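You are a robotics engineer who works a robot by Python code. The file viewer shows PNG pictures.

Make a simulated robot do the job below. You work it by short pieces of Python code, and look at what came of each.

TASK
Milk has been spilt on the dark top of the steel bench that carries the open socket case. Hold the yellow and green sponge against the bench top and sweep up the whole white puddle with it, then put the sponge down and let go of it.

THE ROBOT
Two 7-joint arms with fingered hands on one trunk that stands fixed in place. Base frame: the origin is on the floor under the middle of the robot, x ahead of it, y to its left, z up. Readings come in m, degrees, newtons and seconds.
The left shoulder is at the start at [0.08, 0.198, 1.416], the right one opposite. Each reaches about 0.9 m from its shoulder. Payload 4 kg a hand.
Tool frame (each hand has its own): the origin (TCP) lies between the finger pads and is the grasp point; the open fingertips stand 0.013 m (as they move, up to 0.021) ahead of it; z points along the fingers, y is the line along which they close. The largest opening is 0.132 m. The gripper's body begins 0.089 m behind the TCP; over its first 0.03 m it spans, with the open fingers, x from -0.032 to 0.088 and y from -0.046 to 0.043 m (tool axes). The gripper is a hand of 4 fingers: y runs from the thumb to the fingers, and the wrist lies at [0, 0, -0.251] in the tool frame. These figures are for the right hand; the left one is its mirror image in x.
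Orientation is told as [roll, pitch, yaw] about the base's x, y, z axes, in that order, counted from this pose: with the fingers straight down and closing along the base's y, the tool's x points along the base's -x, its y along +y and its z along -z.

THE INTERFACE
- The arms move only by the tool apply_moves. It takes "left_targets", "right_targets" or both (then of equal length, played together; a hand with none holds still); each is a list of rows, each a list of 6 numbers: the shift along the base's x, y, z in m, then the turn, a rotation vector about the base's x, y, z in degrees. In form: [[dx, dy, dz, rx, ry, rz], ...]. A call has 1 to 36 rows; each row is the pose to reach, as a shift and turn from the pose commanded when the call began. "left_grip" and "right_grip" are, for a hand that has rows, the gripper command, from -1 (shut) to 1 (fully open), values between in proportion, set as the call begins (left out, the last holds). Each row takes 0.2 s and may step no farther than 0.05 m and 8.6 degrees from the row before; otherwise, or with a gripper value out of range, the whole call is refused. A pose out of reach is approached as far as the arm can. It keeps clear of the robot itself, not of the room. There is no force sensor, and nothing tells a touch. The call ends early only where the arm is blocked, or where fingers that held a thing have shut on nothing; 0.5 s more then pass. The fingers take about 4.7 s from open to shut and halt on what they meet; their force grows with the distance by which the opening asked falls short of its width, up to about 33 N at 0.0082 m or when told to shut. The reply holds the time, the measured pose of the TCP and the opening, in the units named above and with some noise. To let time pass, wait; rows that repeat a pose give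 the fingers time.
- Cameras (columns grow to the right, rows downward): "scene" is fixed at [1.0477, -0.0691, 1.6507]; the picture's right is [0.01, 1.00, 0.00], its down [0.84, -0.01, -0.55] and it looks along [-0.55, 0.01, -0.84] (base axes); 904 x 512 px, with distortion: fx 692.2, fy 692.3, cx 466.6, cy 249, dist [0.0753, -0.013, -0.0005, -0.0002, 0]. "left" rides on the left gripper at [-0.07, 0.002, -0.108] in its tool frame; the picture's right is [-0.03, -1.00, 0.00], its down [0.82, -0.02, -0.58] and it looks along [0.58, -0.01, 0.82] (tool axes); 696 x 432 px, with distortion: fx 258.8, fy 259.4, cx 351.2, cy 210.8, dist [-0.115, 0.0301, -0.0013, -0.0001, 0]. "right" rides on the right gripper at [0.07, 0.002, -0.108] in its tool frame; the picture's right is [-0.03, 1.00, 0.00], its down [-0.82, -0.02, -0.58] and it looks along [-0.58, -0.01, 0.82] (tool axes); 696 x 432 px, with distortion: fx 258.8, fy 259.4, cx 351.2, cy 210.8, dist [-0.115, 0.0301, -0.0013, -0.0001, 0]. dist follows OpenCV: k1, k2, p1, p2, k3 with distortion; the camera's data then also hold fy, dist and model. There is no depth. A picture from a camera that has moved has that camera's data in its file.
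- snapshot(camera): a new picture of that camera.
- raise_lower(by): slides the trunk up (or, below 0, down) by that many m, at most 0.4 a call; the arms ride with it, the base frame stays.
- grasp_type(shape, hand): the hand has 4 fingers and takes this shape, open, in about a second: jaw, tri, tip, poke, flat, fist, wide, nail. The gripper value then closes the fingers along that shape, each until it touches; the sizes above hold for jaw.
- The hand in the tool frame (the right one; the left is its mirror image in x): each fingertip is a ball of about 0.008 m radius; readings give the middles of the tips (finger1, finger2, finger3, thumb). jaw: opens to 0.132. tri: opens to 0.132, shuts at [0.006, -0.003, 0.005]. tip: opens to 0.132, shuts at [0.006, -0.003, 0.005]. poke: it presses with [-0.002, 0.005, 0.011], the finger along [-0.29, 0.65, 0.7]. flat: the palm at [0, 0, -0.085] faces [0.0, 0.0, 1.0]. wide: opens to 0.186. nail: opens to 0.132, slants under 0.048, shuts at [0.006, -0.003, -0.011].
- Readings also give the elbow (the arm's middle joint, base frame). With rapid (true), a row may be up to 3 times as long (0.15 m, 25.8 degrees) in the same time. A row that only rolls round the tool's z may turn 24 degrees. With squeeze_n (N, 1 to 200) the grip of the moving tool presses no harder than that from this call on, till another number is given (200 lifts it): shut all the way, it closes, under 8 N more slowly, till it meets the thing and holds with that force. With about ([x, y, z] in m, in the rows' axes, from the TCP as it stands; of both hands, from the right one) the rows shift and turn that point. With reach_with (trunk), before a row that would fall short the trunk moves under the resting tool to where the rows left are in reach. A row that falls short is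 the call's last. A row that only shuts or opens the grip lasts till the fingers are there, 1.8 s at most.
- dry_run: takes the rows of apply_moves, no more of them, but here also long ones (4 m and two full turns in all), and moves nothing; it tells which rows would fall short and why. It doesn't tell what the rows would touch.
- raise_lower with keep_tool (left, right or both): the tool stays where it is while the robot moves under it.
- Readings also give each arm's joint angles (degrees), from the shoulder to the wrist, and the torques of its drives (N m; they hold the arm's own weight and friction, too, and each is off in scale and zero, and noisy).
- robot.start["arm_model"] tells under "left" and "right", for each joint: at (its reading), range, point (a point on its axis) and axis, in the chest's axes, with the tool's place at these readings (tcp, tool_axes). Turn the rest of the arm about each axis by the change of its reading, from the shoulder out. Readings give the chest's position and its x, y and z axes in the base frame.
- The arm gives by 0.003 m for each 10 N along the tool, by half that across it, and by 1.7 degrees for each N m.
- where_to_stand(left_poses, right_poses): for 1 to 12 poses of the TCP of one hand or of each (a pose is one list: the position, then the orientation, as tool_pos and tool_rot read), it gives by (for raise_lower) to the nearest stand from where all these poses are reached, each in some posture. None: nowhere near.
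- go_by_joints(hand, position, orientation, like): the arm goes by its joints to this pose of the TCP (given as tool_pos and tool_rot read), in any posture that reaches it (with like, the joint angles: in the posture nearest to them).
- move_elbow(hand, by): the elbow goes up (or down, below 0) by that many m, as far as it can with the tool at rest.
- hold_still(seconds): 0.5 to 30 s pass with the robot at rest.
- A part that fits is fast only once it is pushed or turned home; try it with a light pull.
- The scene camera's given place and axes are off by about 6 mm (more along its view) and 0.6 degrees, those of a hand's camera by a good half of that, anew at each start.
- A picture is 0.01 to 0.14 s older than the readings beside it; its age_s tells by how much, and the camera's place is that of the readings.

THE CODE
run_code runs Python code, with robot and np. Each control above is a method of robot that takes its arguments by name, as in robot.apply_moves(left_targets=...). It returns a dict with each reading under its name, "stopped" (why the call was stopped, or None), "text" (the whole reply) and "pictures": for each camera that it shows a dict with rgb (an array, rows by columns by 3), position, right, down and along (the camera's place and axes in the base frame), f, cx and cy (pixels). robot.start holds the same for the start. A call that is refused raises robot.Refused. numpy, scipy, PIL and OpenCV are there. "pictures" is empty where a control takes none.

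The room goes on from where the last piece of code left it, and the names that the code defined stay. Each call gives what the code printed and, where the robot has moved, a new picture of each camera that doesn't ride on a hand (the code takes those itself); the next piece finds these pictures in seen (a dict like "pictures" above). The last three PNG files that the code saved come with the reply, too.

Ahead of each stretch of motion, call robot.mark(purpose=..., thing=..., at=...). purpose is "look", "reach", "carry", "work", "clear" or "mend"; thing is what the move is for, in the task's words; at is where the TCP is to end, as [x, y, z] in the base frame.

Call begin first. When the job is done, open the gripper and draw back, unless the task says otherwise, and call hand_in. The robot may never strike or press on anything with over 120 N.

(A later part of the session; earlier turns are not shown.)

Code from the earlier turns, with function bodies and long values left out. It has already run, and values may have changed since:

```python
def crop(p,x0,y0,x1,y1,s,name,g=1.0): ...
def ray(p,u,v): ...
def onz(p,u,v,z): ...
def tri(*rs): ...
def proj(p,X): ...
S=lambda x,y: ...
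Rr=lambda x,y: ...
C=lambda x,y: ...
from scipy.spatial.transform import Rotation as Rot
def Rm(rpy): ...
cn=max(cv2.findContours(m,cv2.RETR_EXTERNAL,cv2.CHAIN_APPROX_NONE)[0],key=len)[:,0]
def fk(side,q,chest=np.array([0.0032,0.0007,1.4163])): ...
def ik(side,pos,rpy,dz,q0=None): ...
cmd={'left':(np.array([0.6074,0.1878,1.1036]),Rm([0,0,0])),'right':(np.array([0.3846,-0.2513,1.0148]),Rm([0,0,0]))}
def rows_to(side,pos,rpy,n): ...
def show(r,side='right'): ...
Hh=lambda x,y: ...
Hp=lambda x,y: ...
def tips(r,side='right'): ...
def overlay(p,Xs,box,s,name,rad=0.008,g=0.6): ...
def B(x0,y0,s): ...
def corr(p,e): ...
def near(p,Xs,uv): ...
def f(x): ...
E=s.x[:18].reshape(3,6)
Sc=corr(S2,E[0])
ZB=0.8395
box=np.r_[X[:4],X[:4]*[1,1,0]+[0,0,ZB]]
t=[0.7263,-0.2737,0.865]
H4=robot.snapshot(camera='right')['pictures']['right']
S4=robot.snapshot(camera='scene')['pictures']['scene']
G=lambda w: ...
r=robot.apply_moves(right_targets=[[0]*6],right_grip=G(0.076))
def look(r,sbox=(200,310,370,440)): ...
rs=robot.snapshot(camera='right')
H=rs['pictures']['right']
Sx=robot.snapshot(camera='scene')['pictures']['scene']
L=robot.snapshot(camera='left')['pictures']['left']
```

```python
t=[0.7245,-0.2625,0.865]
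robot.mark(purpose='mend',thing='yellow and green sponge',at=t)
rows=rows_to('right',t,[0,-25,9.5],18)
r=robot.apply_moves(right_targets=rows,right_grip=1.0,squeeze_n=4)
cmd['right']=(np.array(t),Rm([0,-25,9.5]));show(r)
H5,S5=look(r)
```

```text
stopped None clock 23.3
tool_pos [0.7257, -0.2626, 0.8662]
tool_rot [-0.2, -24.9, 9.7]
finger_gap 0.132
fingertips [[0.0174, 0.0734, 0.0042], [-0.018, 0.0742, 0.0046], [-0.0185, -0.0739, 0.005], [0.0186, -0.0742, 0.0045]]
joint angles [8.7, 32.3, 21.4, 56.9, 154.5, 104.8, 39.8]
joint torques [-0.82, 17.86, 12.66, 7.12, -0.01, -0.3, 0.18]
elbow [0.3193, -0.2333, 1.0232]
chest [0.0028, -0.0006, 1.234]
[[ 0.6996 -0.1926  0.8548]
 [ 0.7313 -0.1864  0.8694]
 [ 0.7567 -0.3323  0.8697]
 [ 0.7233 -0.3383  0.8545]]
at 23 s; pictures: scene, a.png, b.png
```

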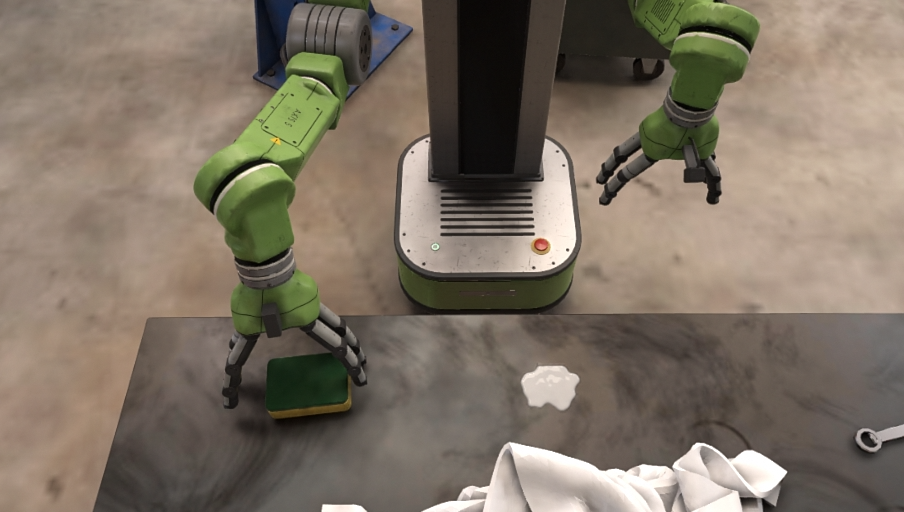

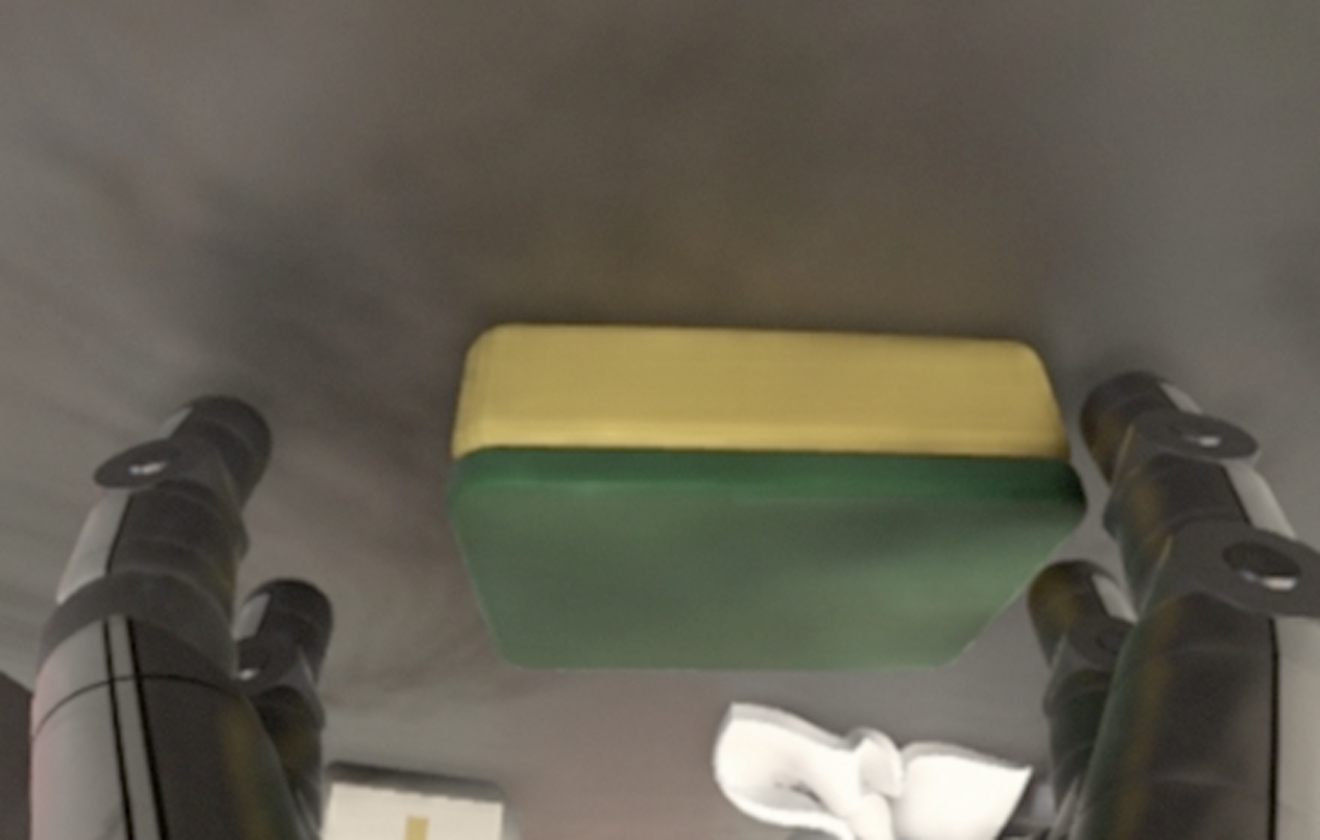

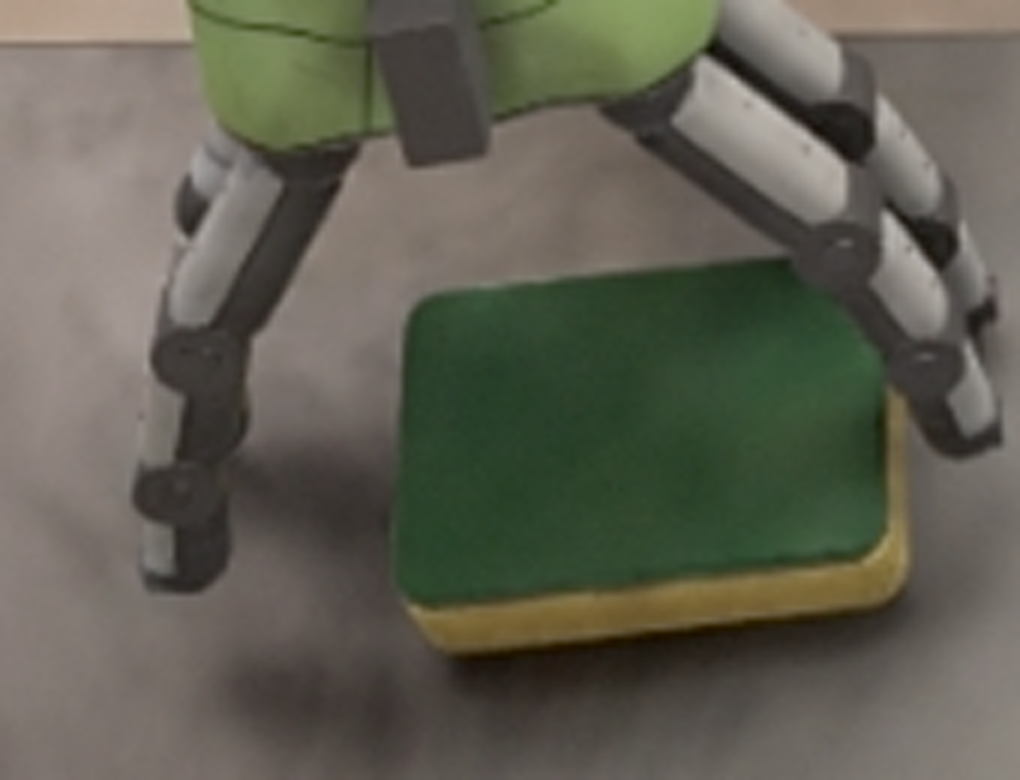

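```python
b=B(200,310,6)
c=np.array([onz(Sc,*b(*uv),0.8717) for uv in [(406,297),(882,252),(888,549),(392,602)]])
d=c[1]-c[0]+c[2]-c[3];yaw=float(np.degrees(np.arctan2(-d[0],d[1])));ctr=c.mean(0);print(c.round(4),ctr,yaw)
b=B(130,20,3);Hc=corr(H5,E[1])
c2=np.array([onz(Hc,*b(*uv),0.8717) for uv in [(443,487),(1105,500),(948,668),(503,668)]]);print(c2.round(4),c2.mean(0))
assert np.linalg.norm(c2.mean(0)-ctr)<0.005
t=[ctr[0]-0.003,ctr[1]-0.0003,0.8645]
robot.mark(purpose='reach',thing='yellow and green sponge',at=t)
r=robot.apply_moves(right_targets=rows_to('right',t,[0,-25,yaw],5),right_grip=G(0.084),squeeze_n=4)
cmd['right']=(np.array(t),Rm([0,-25,yaw]));show(r)
H5,S5=look(r)
```

```text
[[ 0.7052 -0.2989  0.8717]
 [ 0.6969 -0.2053  0.8717]
 [ 0.7591 -0.1988  0.8717]
 [ 0.768  -0.2922  0.8717]] [ 0.73230013 -0.24880441  0.8717    ] 5.2610551450540335
[[ 0.7064 -0.2993  0.8717]
 [ 0.6966 -0.2043  0.8717]
 [ 0.7589 -0.1991  0.8717]
 [ 0.7695 -0.2932  0.8717]] [ 0.73285879 -0.24898923  0.8717    ]
stopped None clock 24.8
tool_pos [0.7307, -0.2495, 0.8644]
tool_rot [-0.2, -24.8, 5.6]
finger_gap 0.0834
fingertips [[0.0183, 0.0468, 0.0061], [-0.0173, 0.0443, 0.0047], [-0.0173, -0.0485, 0.0053], [0.0188, -0.0538, 0.0054]]
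joint angles [6.4, 32.8, 20.8, 56.8, 152.3, 103.8, 46.2]
joint torques [-0.51, 17.36, 12.35, 6.94, 0.09, -0.28, 0.12]
elbow [0.3249, -0.2286, 1.0208]
chest [0.0026, -0.0004, 1.2341]
[[ 0.7122 -0.2043  0.851 ]
 [ 0.744  -0.2037  0.8672]
 [ 0.7532 -0.296   0.867 ]
 [ 0.7211 -0.3045  0.8518]]
at 25 s; pictures: scene, a.png, b.png
```

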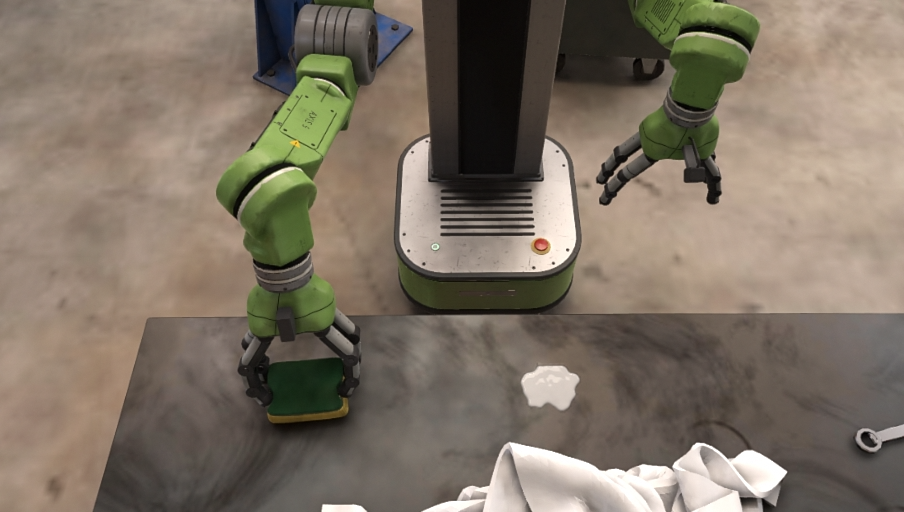

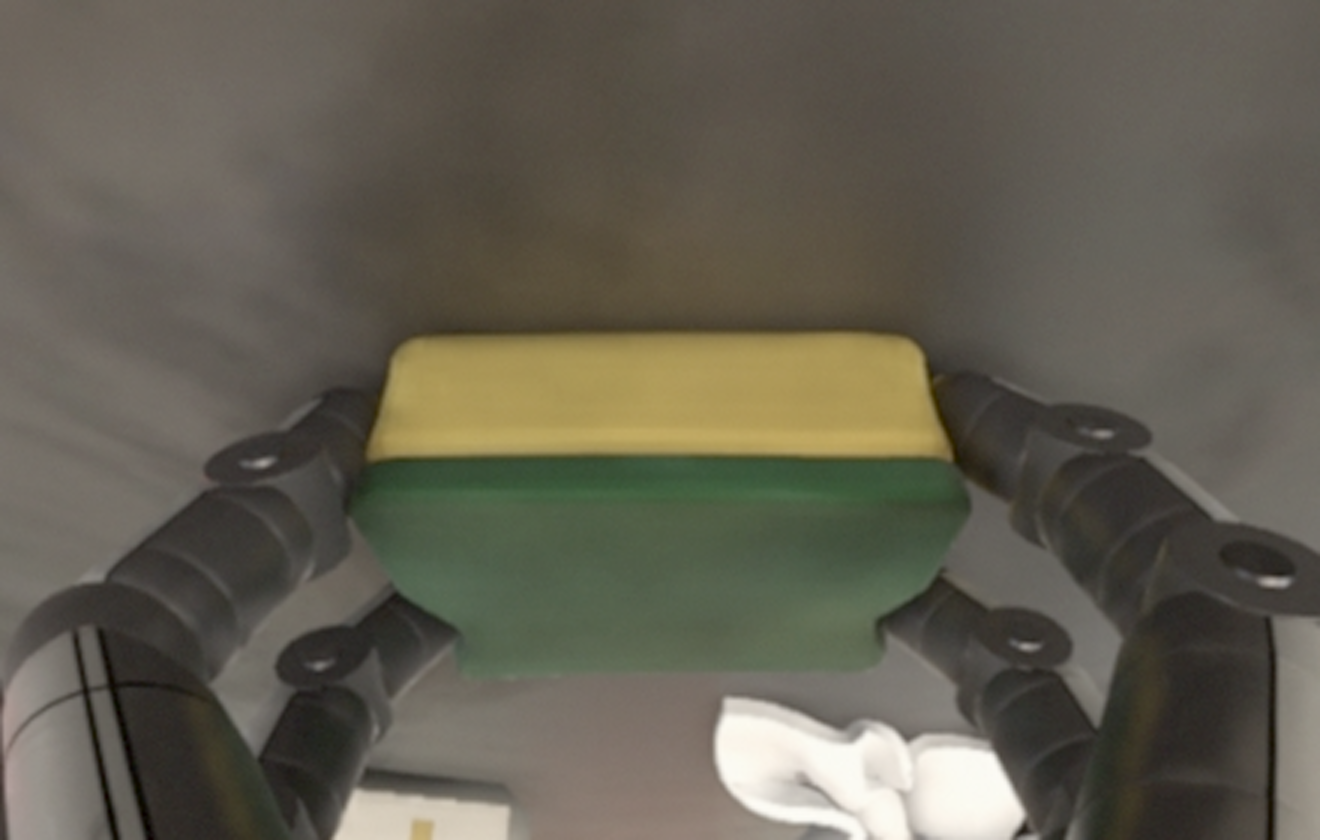

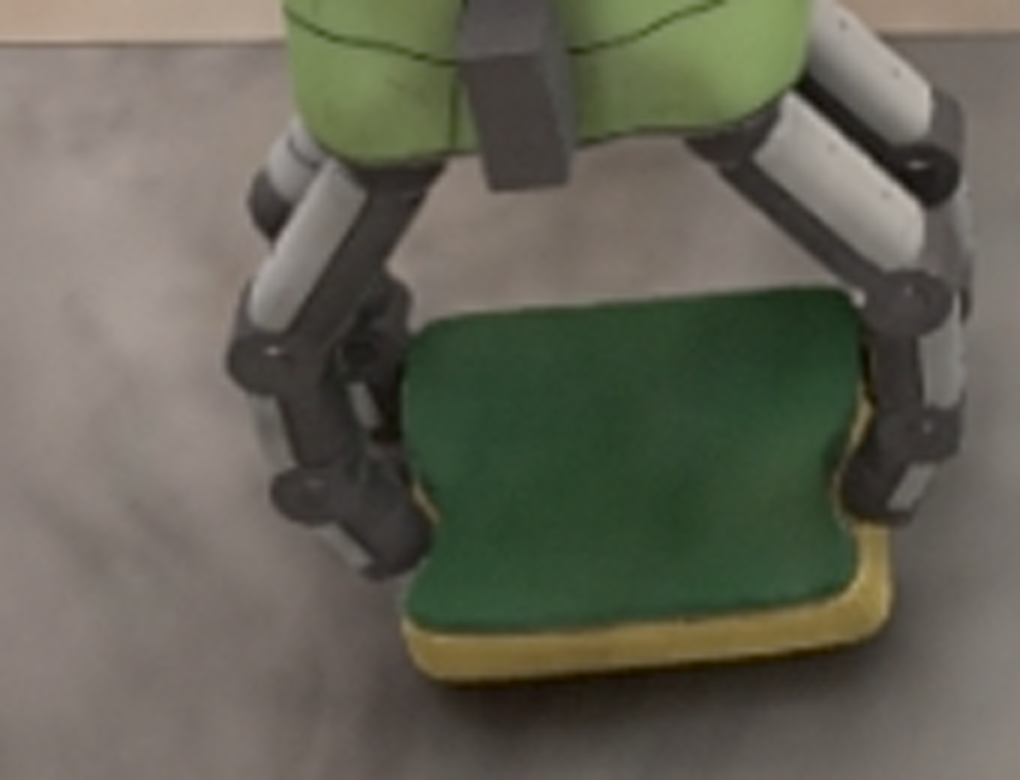

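```python
r7=r
H6,S6=look(r)
pud=np.array([onz(Sc,u,v,ZB) for u,v in cn]);print(pud.min(0),pud.max(0))
p0=cmd['right'][0]
for tgt,yw in [((0.724,0.08,0.863),10),((0.724,0.10,0.863),10),((0.724,0.10,0.863),15),((0.736,0.08,0.863),10),((0.736,0.09,0.863),15)]:
    print(tgt,yw,robot.dry_run(right_targets=[list(np.r_[np.array([0.724,-0.06,0.868])-p0,0,0,0]),list(np.r_[np.array(tgt)-p0,0,0,yw-yaw])])['text'][:250])
```

```text
[[ 0.7122 -0.2043  0.851 ]
 [ 0.744  -0.2037  0.8672]
 [ 0.7532 -0.296   0.867 ]
 [ 0.7211 -0.3045  0.8518]]
[0.70429322 0.00667943 0.8395    ] [0.75963854 0.07745747 0.8395    ]
(0.724, 0.08, 0.863) 10 every row is in reach
right fingertips at the last pose, as now bent (base frame): [[0.703, 0.12, 0.85], [0.735, 0.125, 0.867], [0.751, 0.036, 0.867], [0.719, 0.026, 0.851]]
(0.724, 0.1, 0.863) 10 every row is in reach
right fingertips at the last pose, as now bent (base frame): [[0.703, 0.14, 0.85], [0.735, 0.145, 0.867], [0.751, 0.056, 0.867], [0.719, 0.046, 0.851]]
(0.724, 0.1, 0.863) 15 every row is in reach
right fingertips at the last pose, as now bent (base frame): [[0.7, 0.138, 0.85], [0.731, 0.146, 0.867], [0.755, 0.059, 0.867], [0.723, 0.046, 0.851]]
(0.736, 0.08, 0.863) 10 every row is in reach
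right fingertips at the last pose, as now bent (base frame): [[0.715, 0.12, 0.85], [0.747, 0.125, 0.867], [0.763, 0.036, 0.867], [0.731, 0.026, 0.851]]
(0.736, 0.09, 0.863) 15 every row is in reach
right fingertips at the last pose, as now bent (base frame): [[0.712, 0.128, 0.85], [0.743, 0.136, 0.867], [0.767, 0.049, 0.867], [0.735, 0.036, 0.851]]
at 25 s; pictures: scene, a.png, b.png
```

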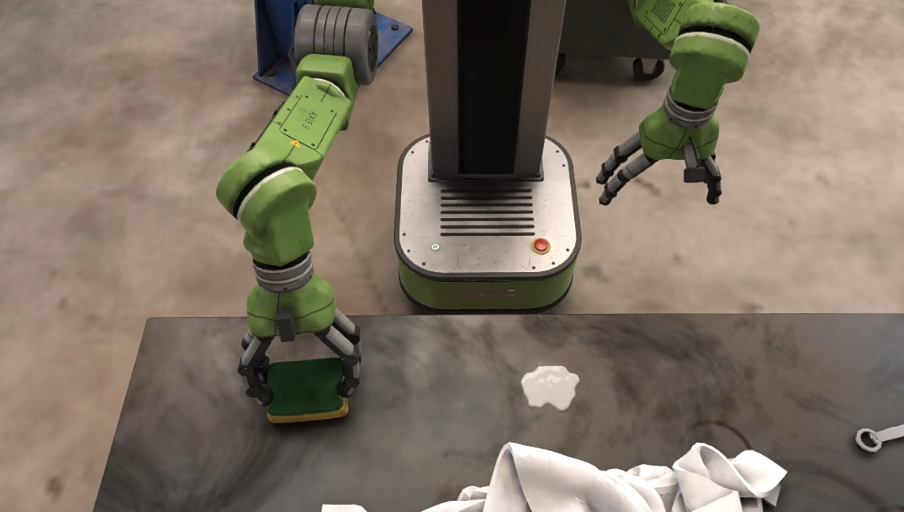

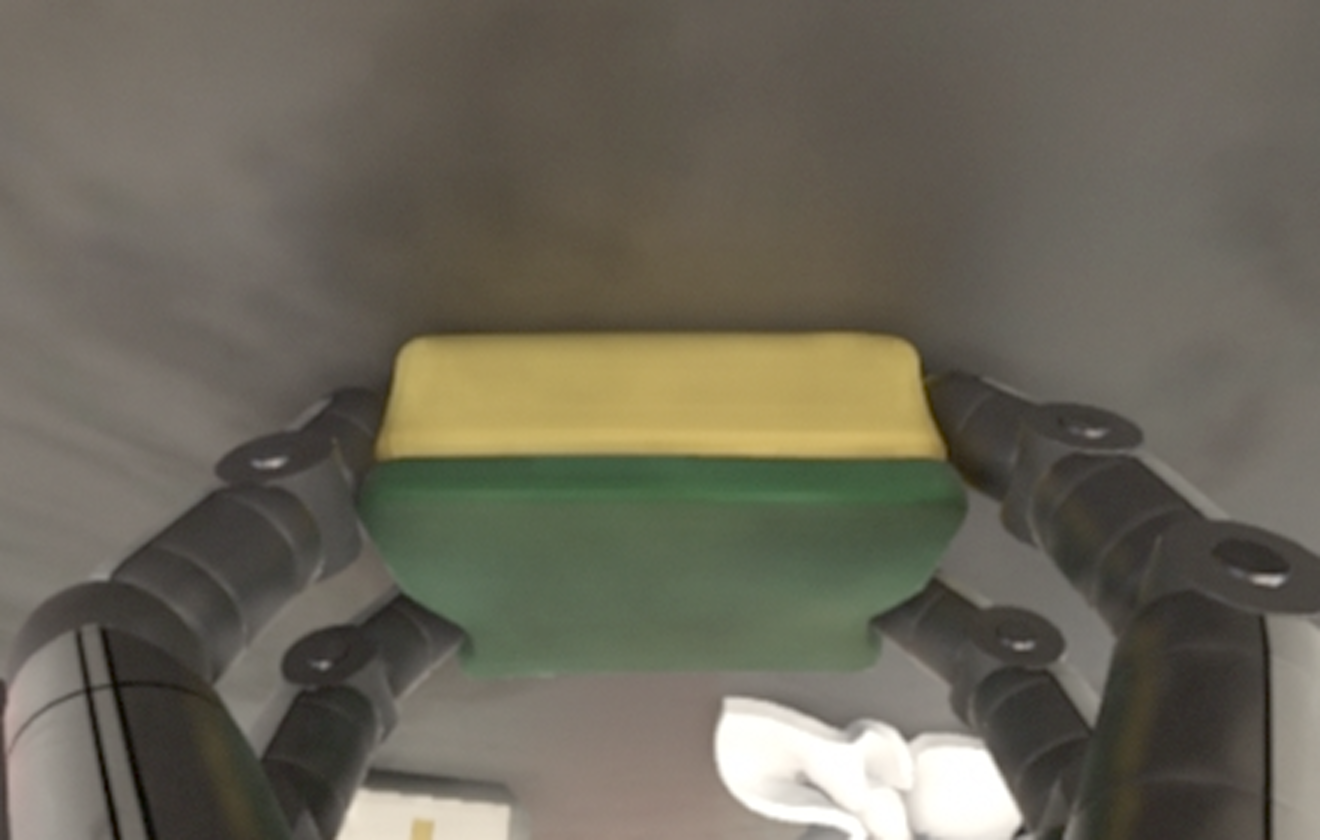

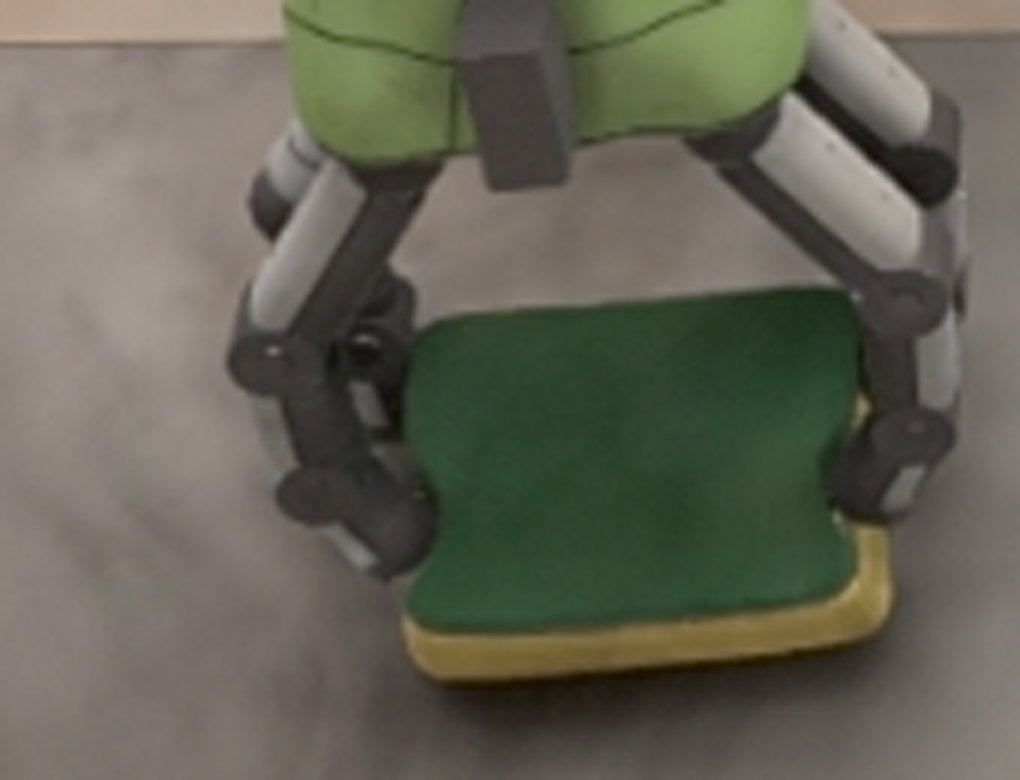

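```python
t=[0.7245,-0.055,0.8625]
n=12
rows=np.array(rows_to('right',t,[0,-25,10],n));u=np.arange(1,n+1)/n;rows[:,2]+=0.022*np.sin(np.pi*u)
robot.mark(purpose='carry',thing='yellow and green sponge',at=t)
r=robot.apply_moves(right_targets=rows.tolist())
cmd['right']=(np.array(t),Rm([0,-25,10]));show(r)
H7,S7=look(r,(400,310,620,450))
```

```text
stopped None clock 27.8
tool_pos [0.725, -0.0569, 0.8645]
tool_rot [-0.1, -24.9, 10.2]
finger_gap 0.0778
fingertips [[0.0182, 0.0456, 0.0064], [-0.0175, 0.0445, 0.0059], [-0.0181, -0.0484, 0.0049], [0.0196, -0.0512, 0.005]]
joint angles [-12.9, 34.8, 19.0, 55.6, 147.1, 101.7, 61.1]
joint torques [-1.33, 17.11, 11.27, 5.96, 0.29, -0.2, 0.19]
elbow [0.3267, -0.139, 1.0241]
chest [0.0037, -0.0005, 1.2344]
[[ 0.7034 -0.0145  0.851 ]
 [ 0.7352 -0.0099  0.8664]
 [ 0.7517 -0.1013  0.8678]
 [ 0.7186 -0.1101  0.8518]]
at 28 s; pictures: scene, a.png, b.png
```

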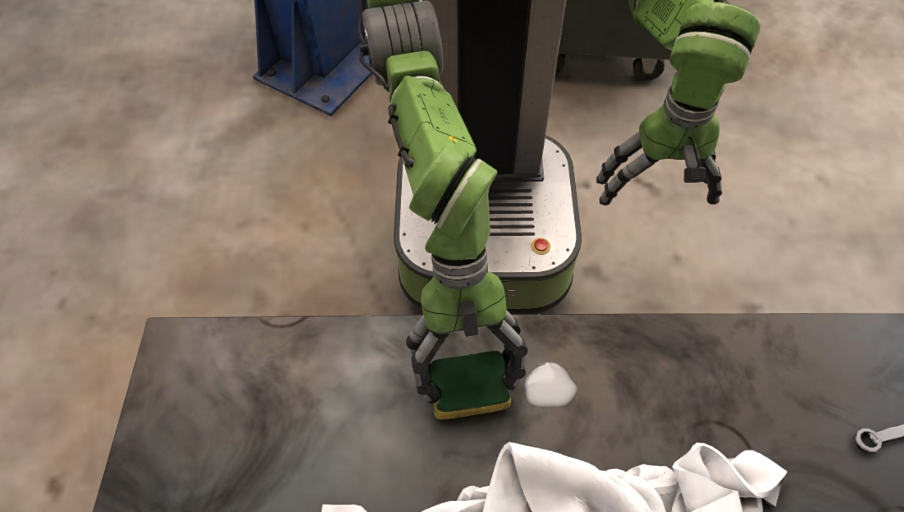

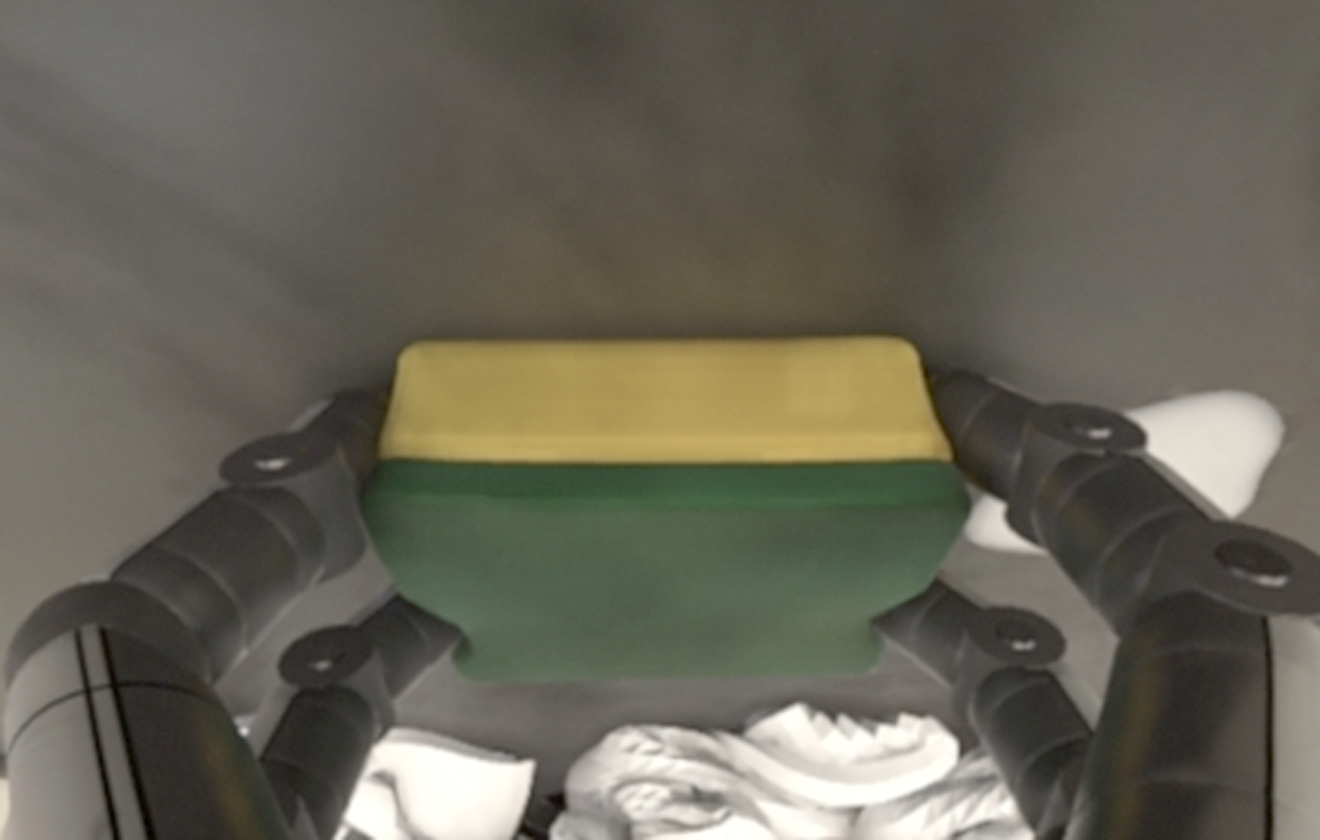

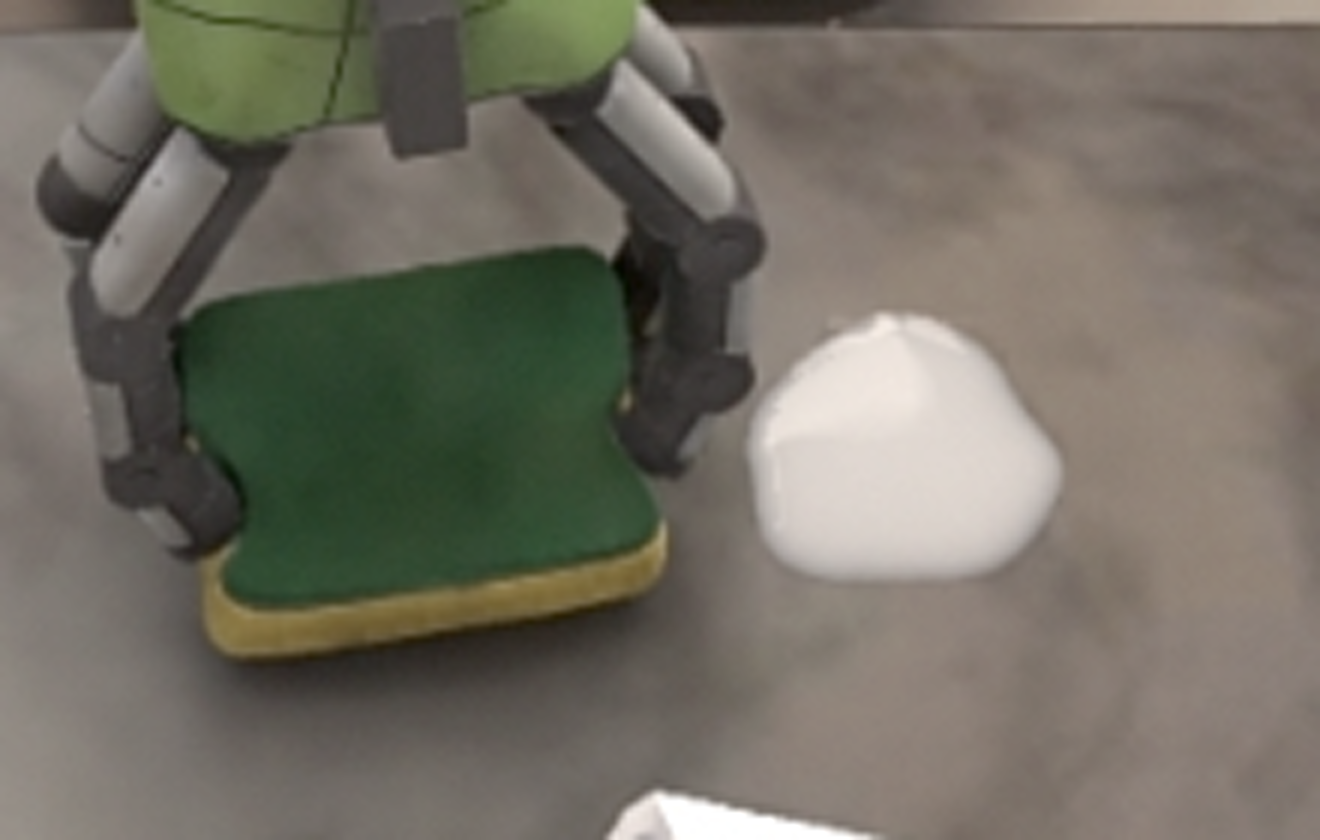

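```python
def stroke(t,yw,n):
    p0,Ra=cmd['right'];rv=Rot.from_matrix(Rm([0,-25,yw])@Ra.T).as_rotvec(degrees=True)
    v=np.minimum(1,np.minimum(np.arange(1,n+1),np.arange(n,0,-1))/2);s=np.cumsum(v)/v.sum()
    rows=np.array([np.r_[(np.array(t)-p0)*k,rv*k] for k in s]);rows[:,2]=(t[2]-p0[2])*np.minimum(1,np.arange(1,n+1)/2)
    robot.mark(purpose='work',thing='white puddle',at=list(t))
    r=robot.apply_moves(right_targets=rows.tolist());cmd['right']=(np.array(t),Rm([0,-25,yw]));show(r);return r
r=stroke([0.7245,0.005,0.8612],10,12)
H7,S7=look(r,(440,310,660,450))
```

```text
stopped None clock 30.4
tool_pos [0.7254, 0.0056, 0.8632]
tool_rot [-0.1, -25.0, 10.1]
finger_gap 0.0777
fingertips [[0.0182, 0.0456, 0.0064], [-0.0175, 0.0445, 0.0059], [-0.0181, -0.0484, 0.0049], [0.0196, -0.0512, 0.005]]
joint angles [-18.8, 39.9, 15.6, 50.9, 146.2, 98.1, 68.5]
joint torques [-1.62, 16.75, 10.58, 5.51, 0.33, -0.02, 0.16]
elbow [0.3343, -0.1113, 1.0422]
chest [0.0036, -0.0004, 1.2344]
[[ 0.7039  0.0481  0.8496]
 [ 0.7357  0.0526  0.8652]
 [ 0.752  -0.0388  0.8665]
 [ 0.7189 -0.0476  0.8505]]
at 30 s; pictures: scene, a.png, b.png
```

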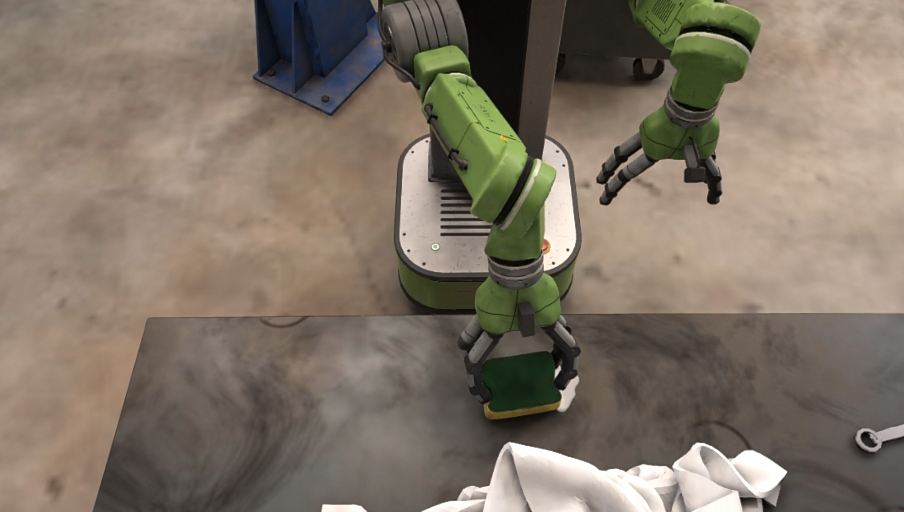

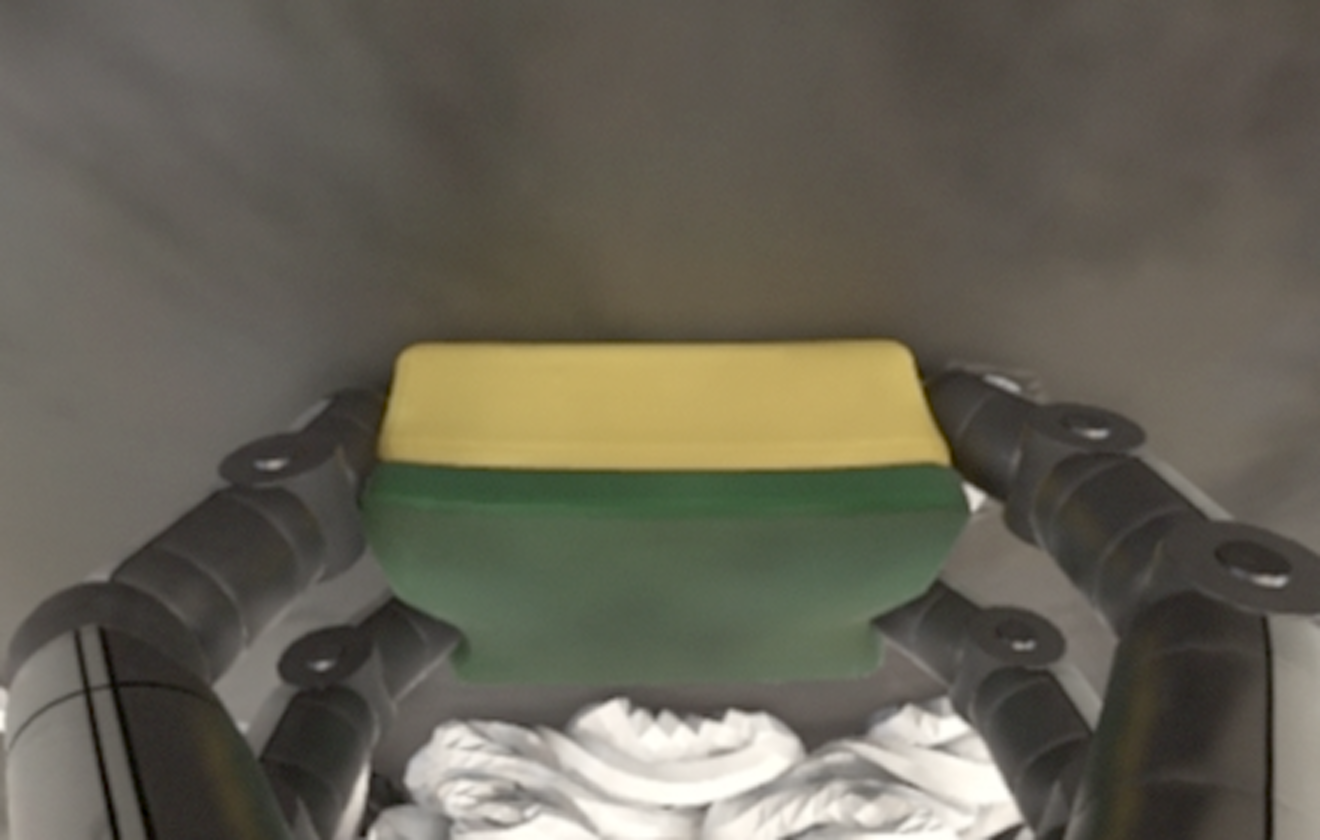

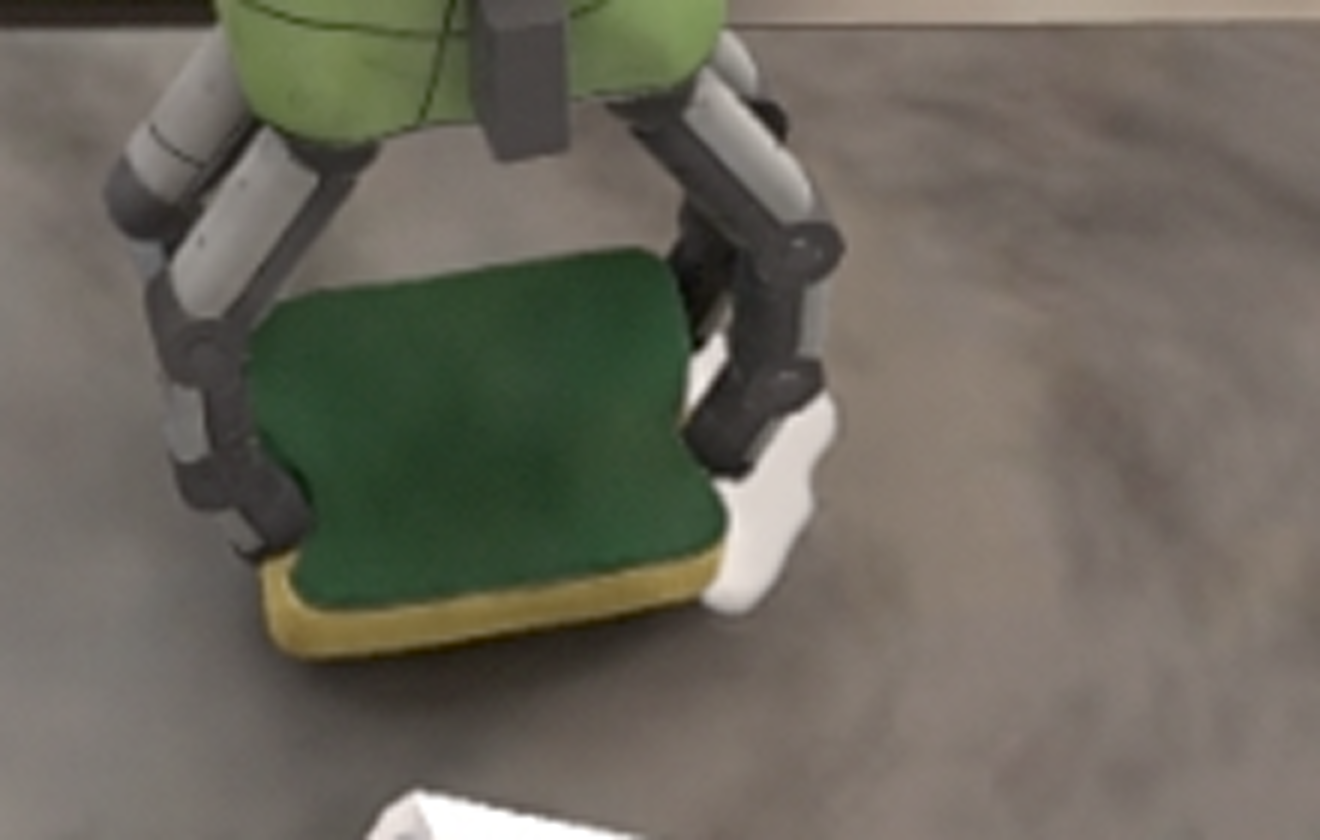

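```python
r=stroke([0.731,0.088,0.8612],10,15)
H7,S7=look(r,(460,310,680,450))
```

```text
stopped None clock 33.7
tool_pos [0.7301, 0.0885, 0.8632]
tool_rot [-0.1, -24.9, 10.3]
finger_gap 0.0776
fingertips [[0.0182, 0.0456, 0.0064], [-0.0175, 0.0445, 0.0059], [-0.0181, -0.0484, 0.0049], [0.0196, -0.0512, 0.005]]
joint angles [-26.1, 54.1, 6.4, 37.8, 147.0, 88.4, 80.5]
joint torques [-1.42, 18.71, 11.58, 6.26, 0.15, -0.24, 0.15]
elbow [0.3501, -0.0636, 1.0846]
chest [0.0032, 0.0014, 1.2336]
[[0.7084 0.1309 0.8497]
 [0.7402 0.1356 0.8651]
 [0.7569 0.0442 0.8665]
 [0.7238 0.0353 0.8505]]
at 34 s; pictures: scene, a.png, b.png
```

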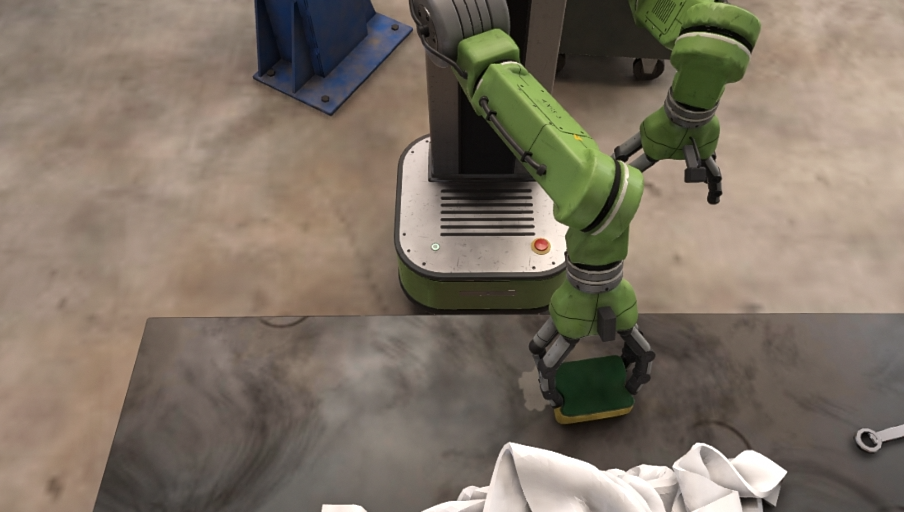

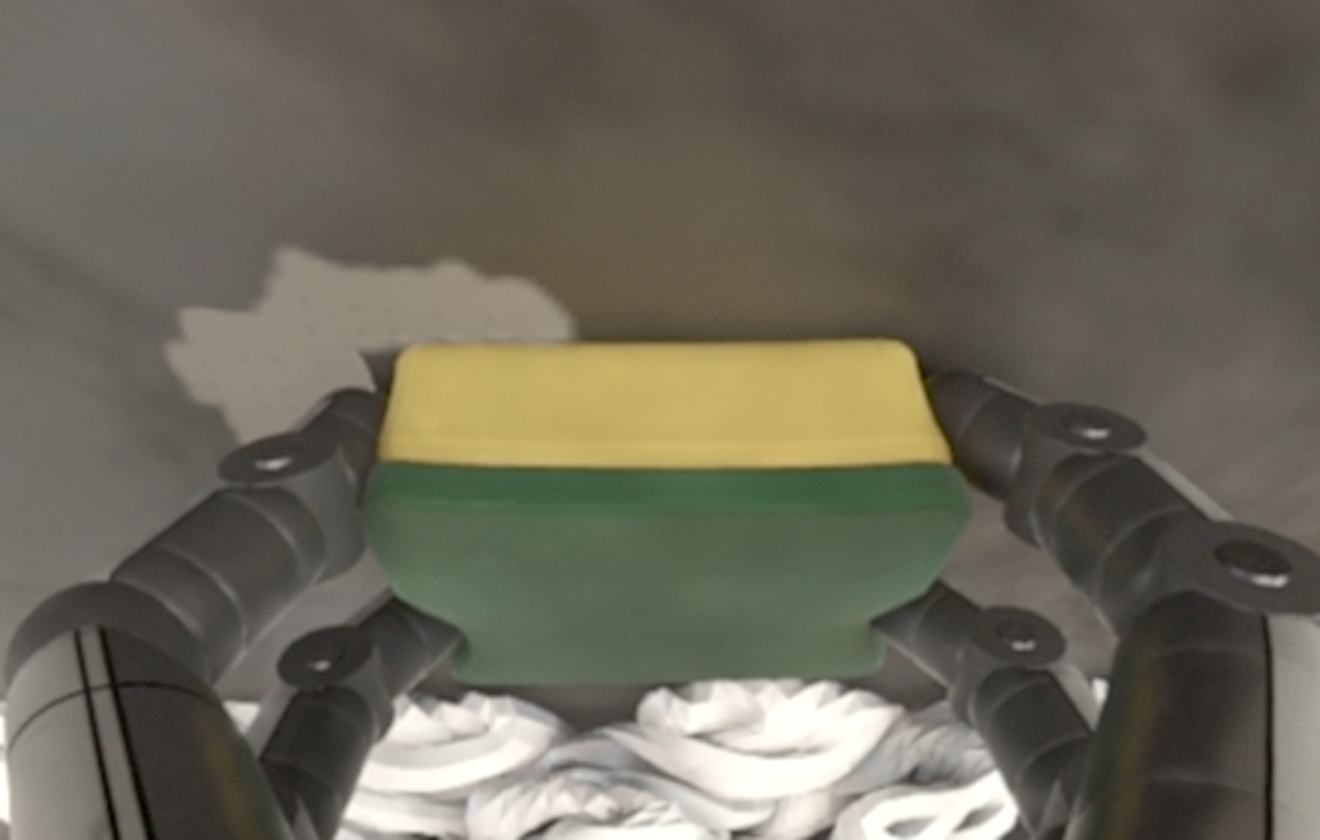

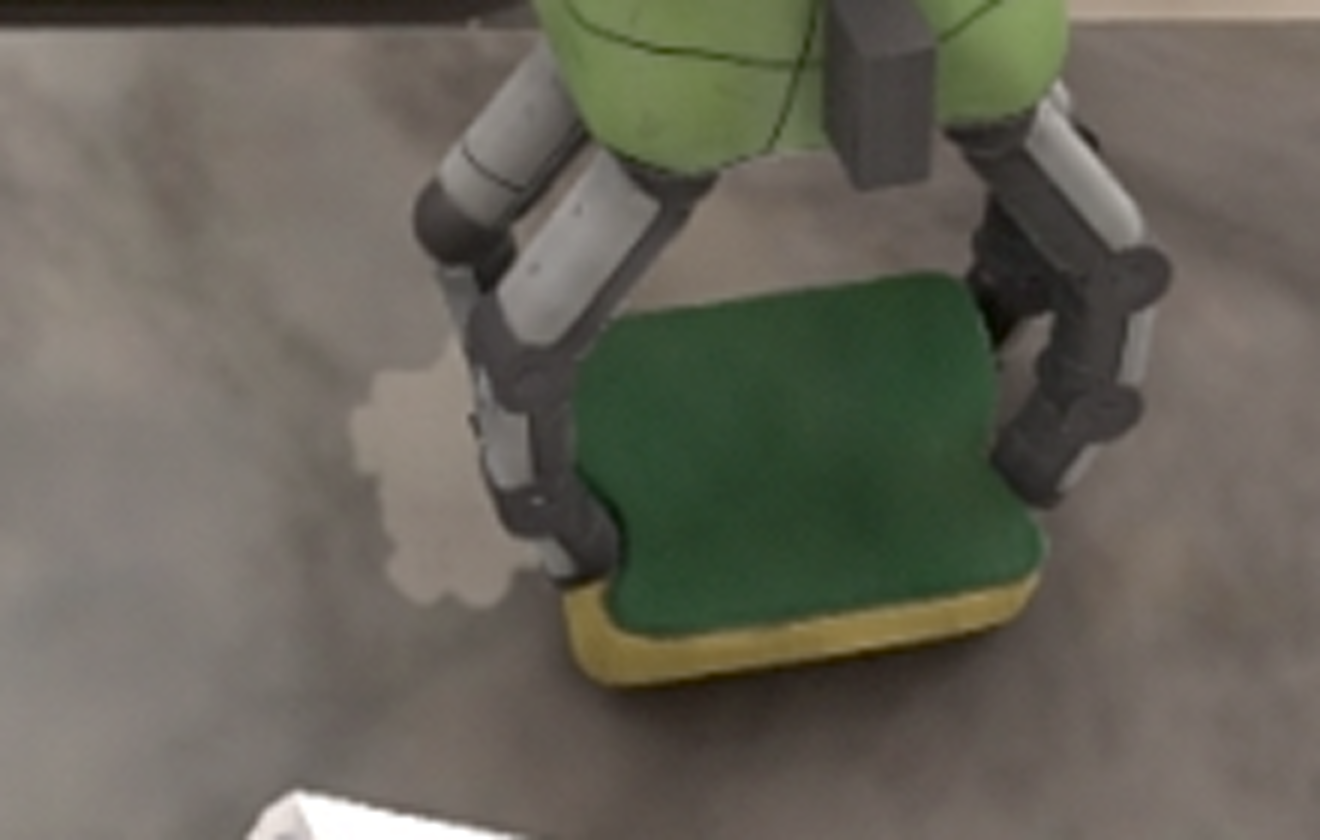

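```python
from scipy.interpolate import PchipInterpolator
def path(wps,n,purpose='work',thing='white puddle'):
    p0,Ra=cmd['right'];W=np.array([p0]+[np.array(w) for w in wps]);L=np.r_[0,np.cumsum(np.linalg.norm(np.diff(W,axis=0),axis=1))]
    v=np.minimum(1,np.minimum(np.arange(1,n+1),np.arange(n,0,-1))/2);s=np.cumsum(v)/v.sum()
    Q=PchipInterpolator(L,W)(s*L[-1]);rows=np.c_[Q-p0,np.zeros((n,3))]
    robot.mark(purpose=purpose,thing=thing,at=list(map(float,W[-1])))
    r=robot.apply_moves(right_targets=rows.tolist());cmd['right']=(W[-1],Ra);show(r);return r
Sa=S7;Ha=H7
z=0.8608
r=path([[0.720,0.078,z],[0.718,0.04,z],[0.720,-0.07,z]],28)
H7,S7=look(r,(400,310,620,450))
```

```text
stopped None clock 39.7
tool_pos [0.7207, -0.0688, 0.8632]
tool_rot [0.1, -25.0, 10.1]
finger_gap 0.0782
fingertips [[0.0181, 0.0476, 0.0053], [-0.0178, 0.0443, 0.005], [-0.0181, -0.0484, 0.0049], [0.0195, -0.0501, 0.0049]]
joint angles [-11.5, 32.7, 20.2, 57.3, 147.4, 102.8, 59.2]
joint torques [0.49, 16.51, 10.69, 5.6, -0.38, -0.33, 0.1]
elbow [0.3202, -0.1478, 1.0209]
chest [0.0031, 0.001, 1.2336]
[[ 0.6984 -0.0244  0.8508]
 [ 0.7309 -0.022   0.8663]
 [ 0.7474 -0.1132  0.8663]
 [ 0.7142 -0.1208  0.8504]]
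at 40 s; pictures: scene, a.png, b.png
```

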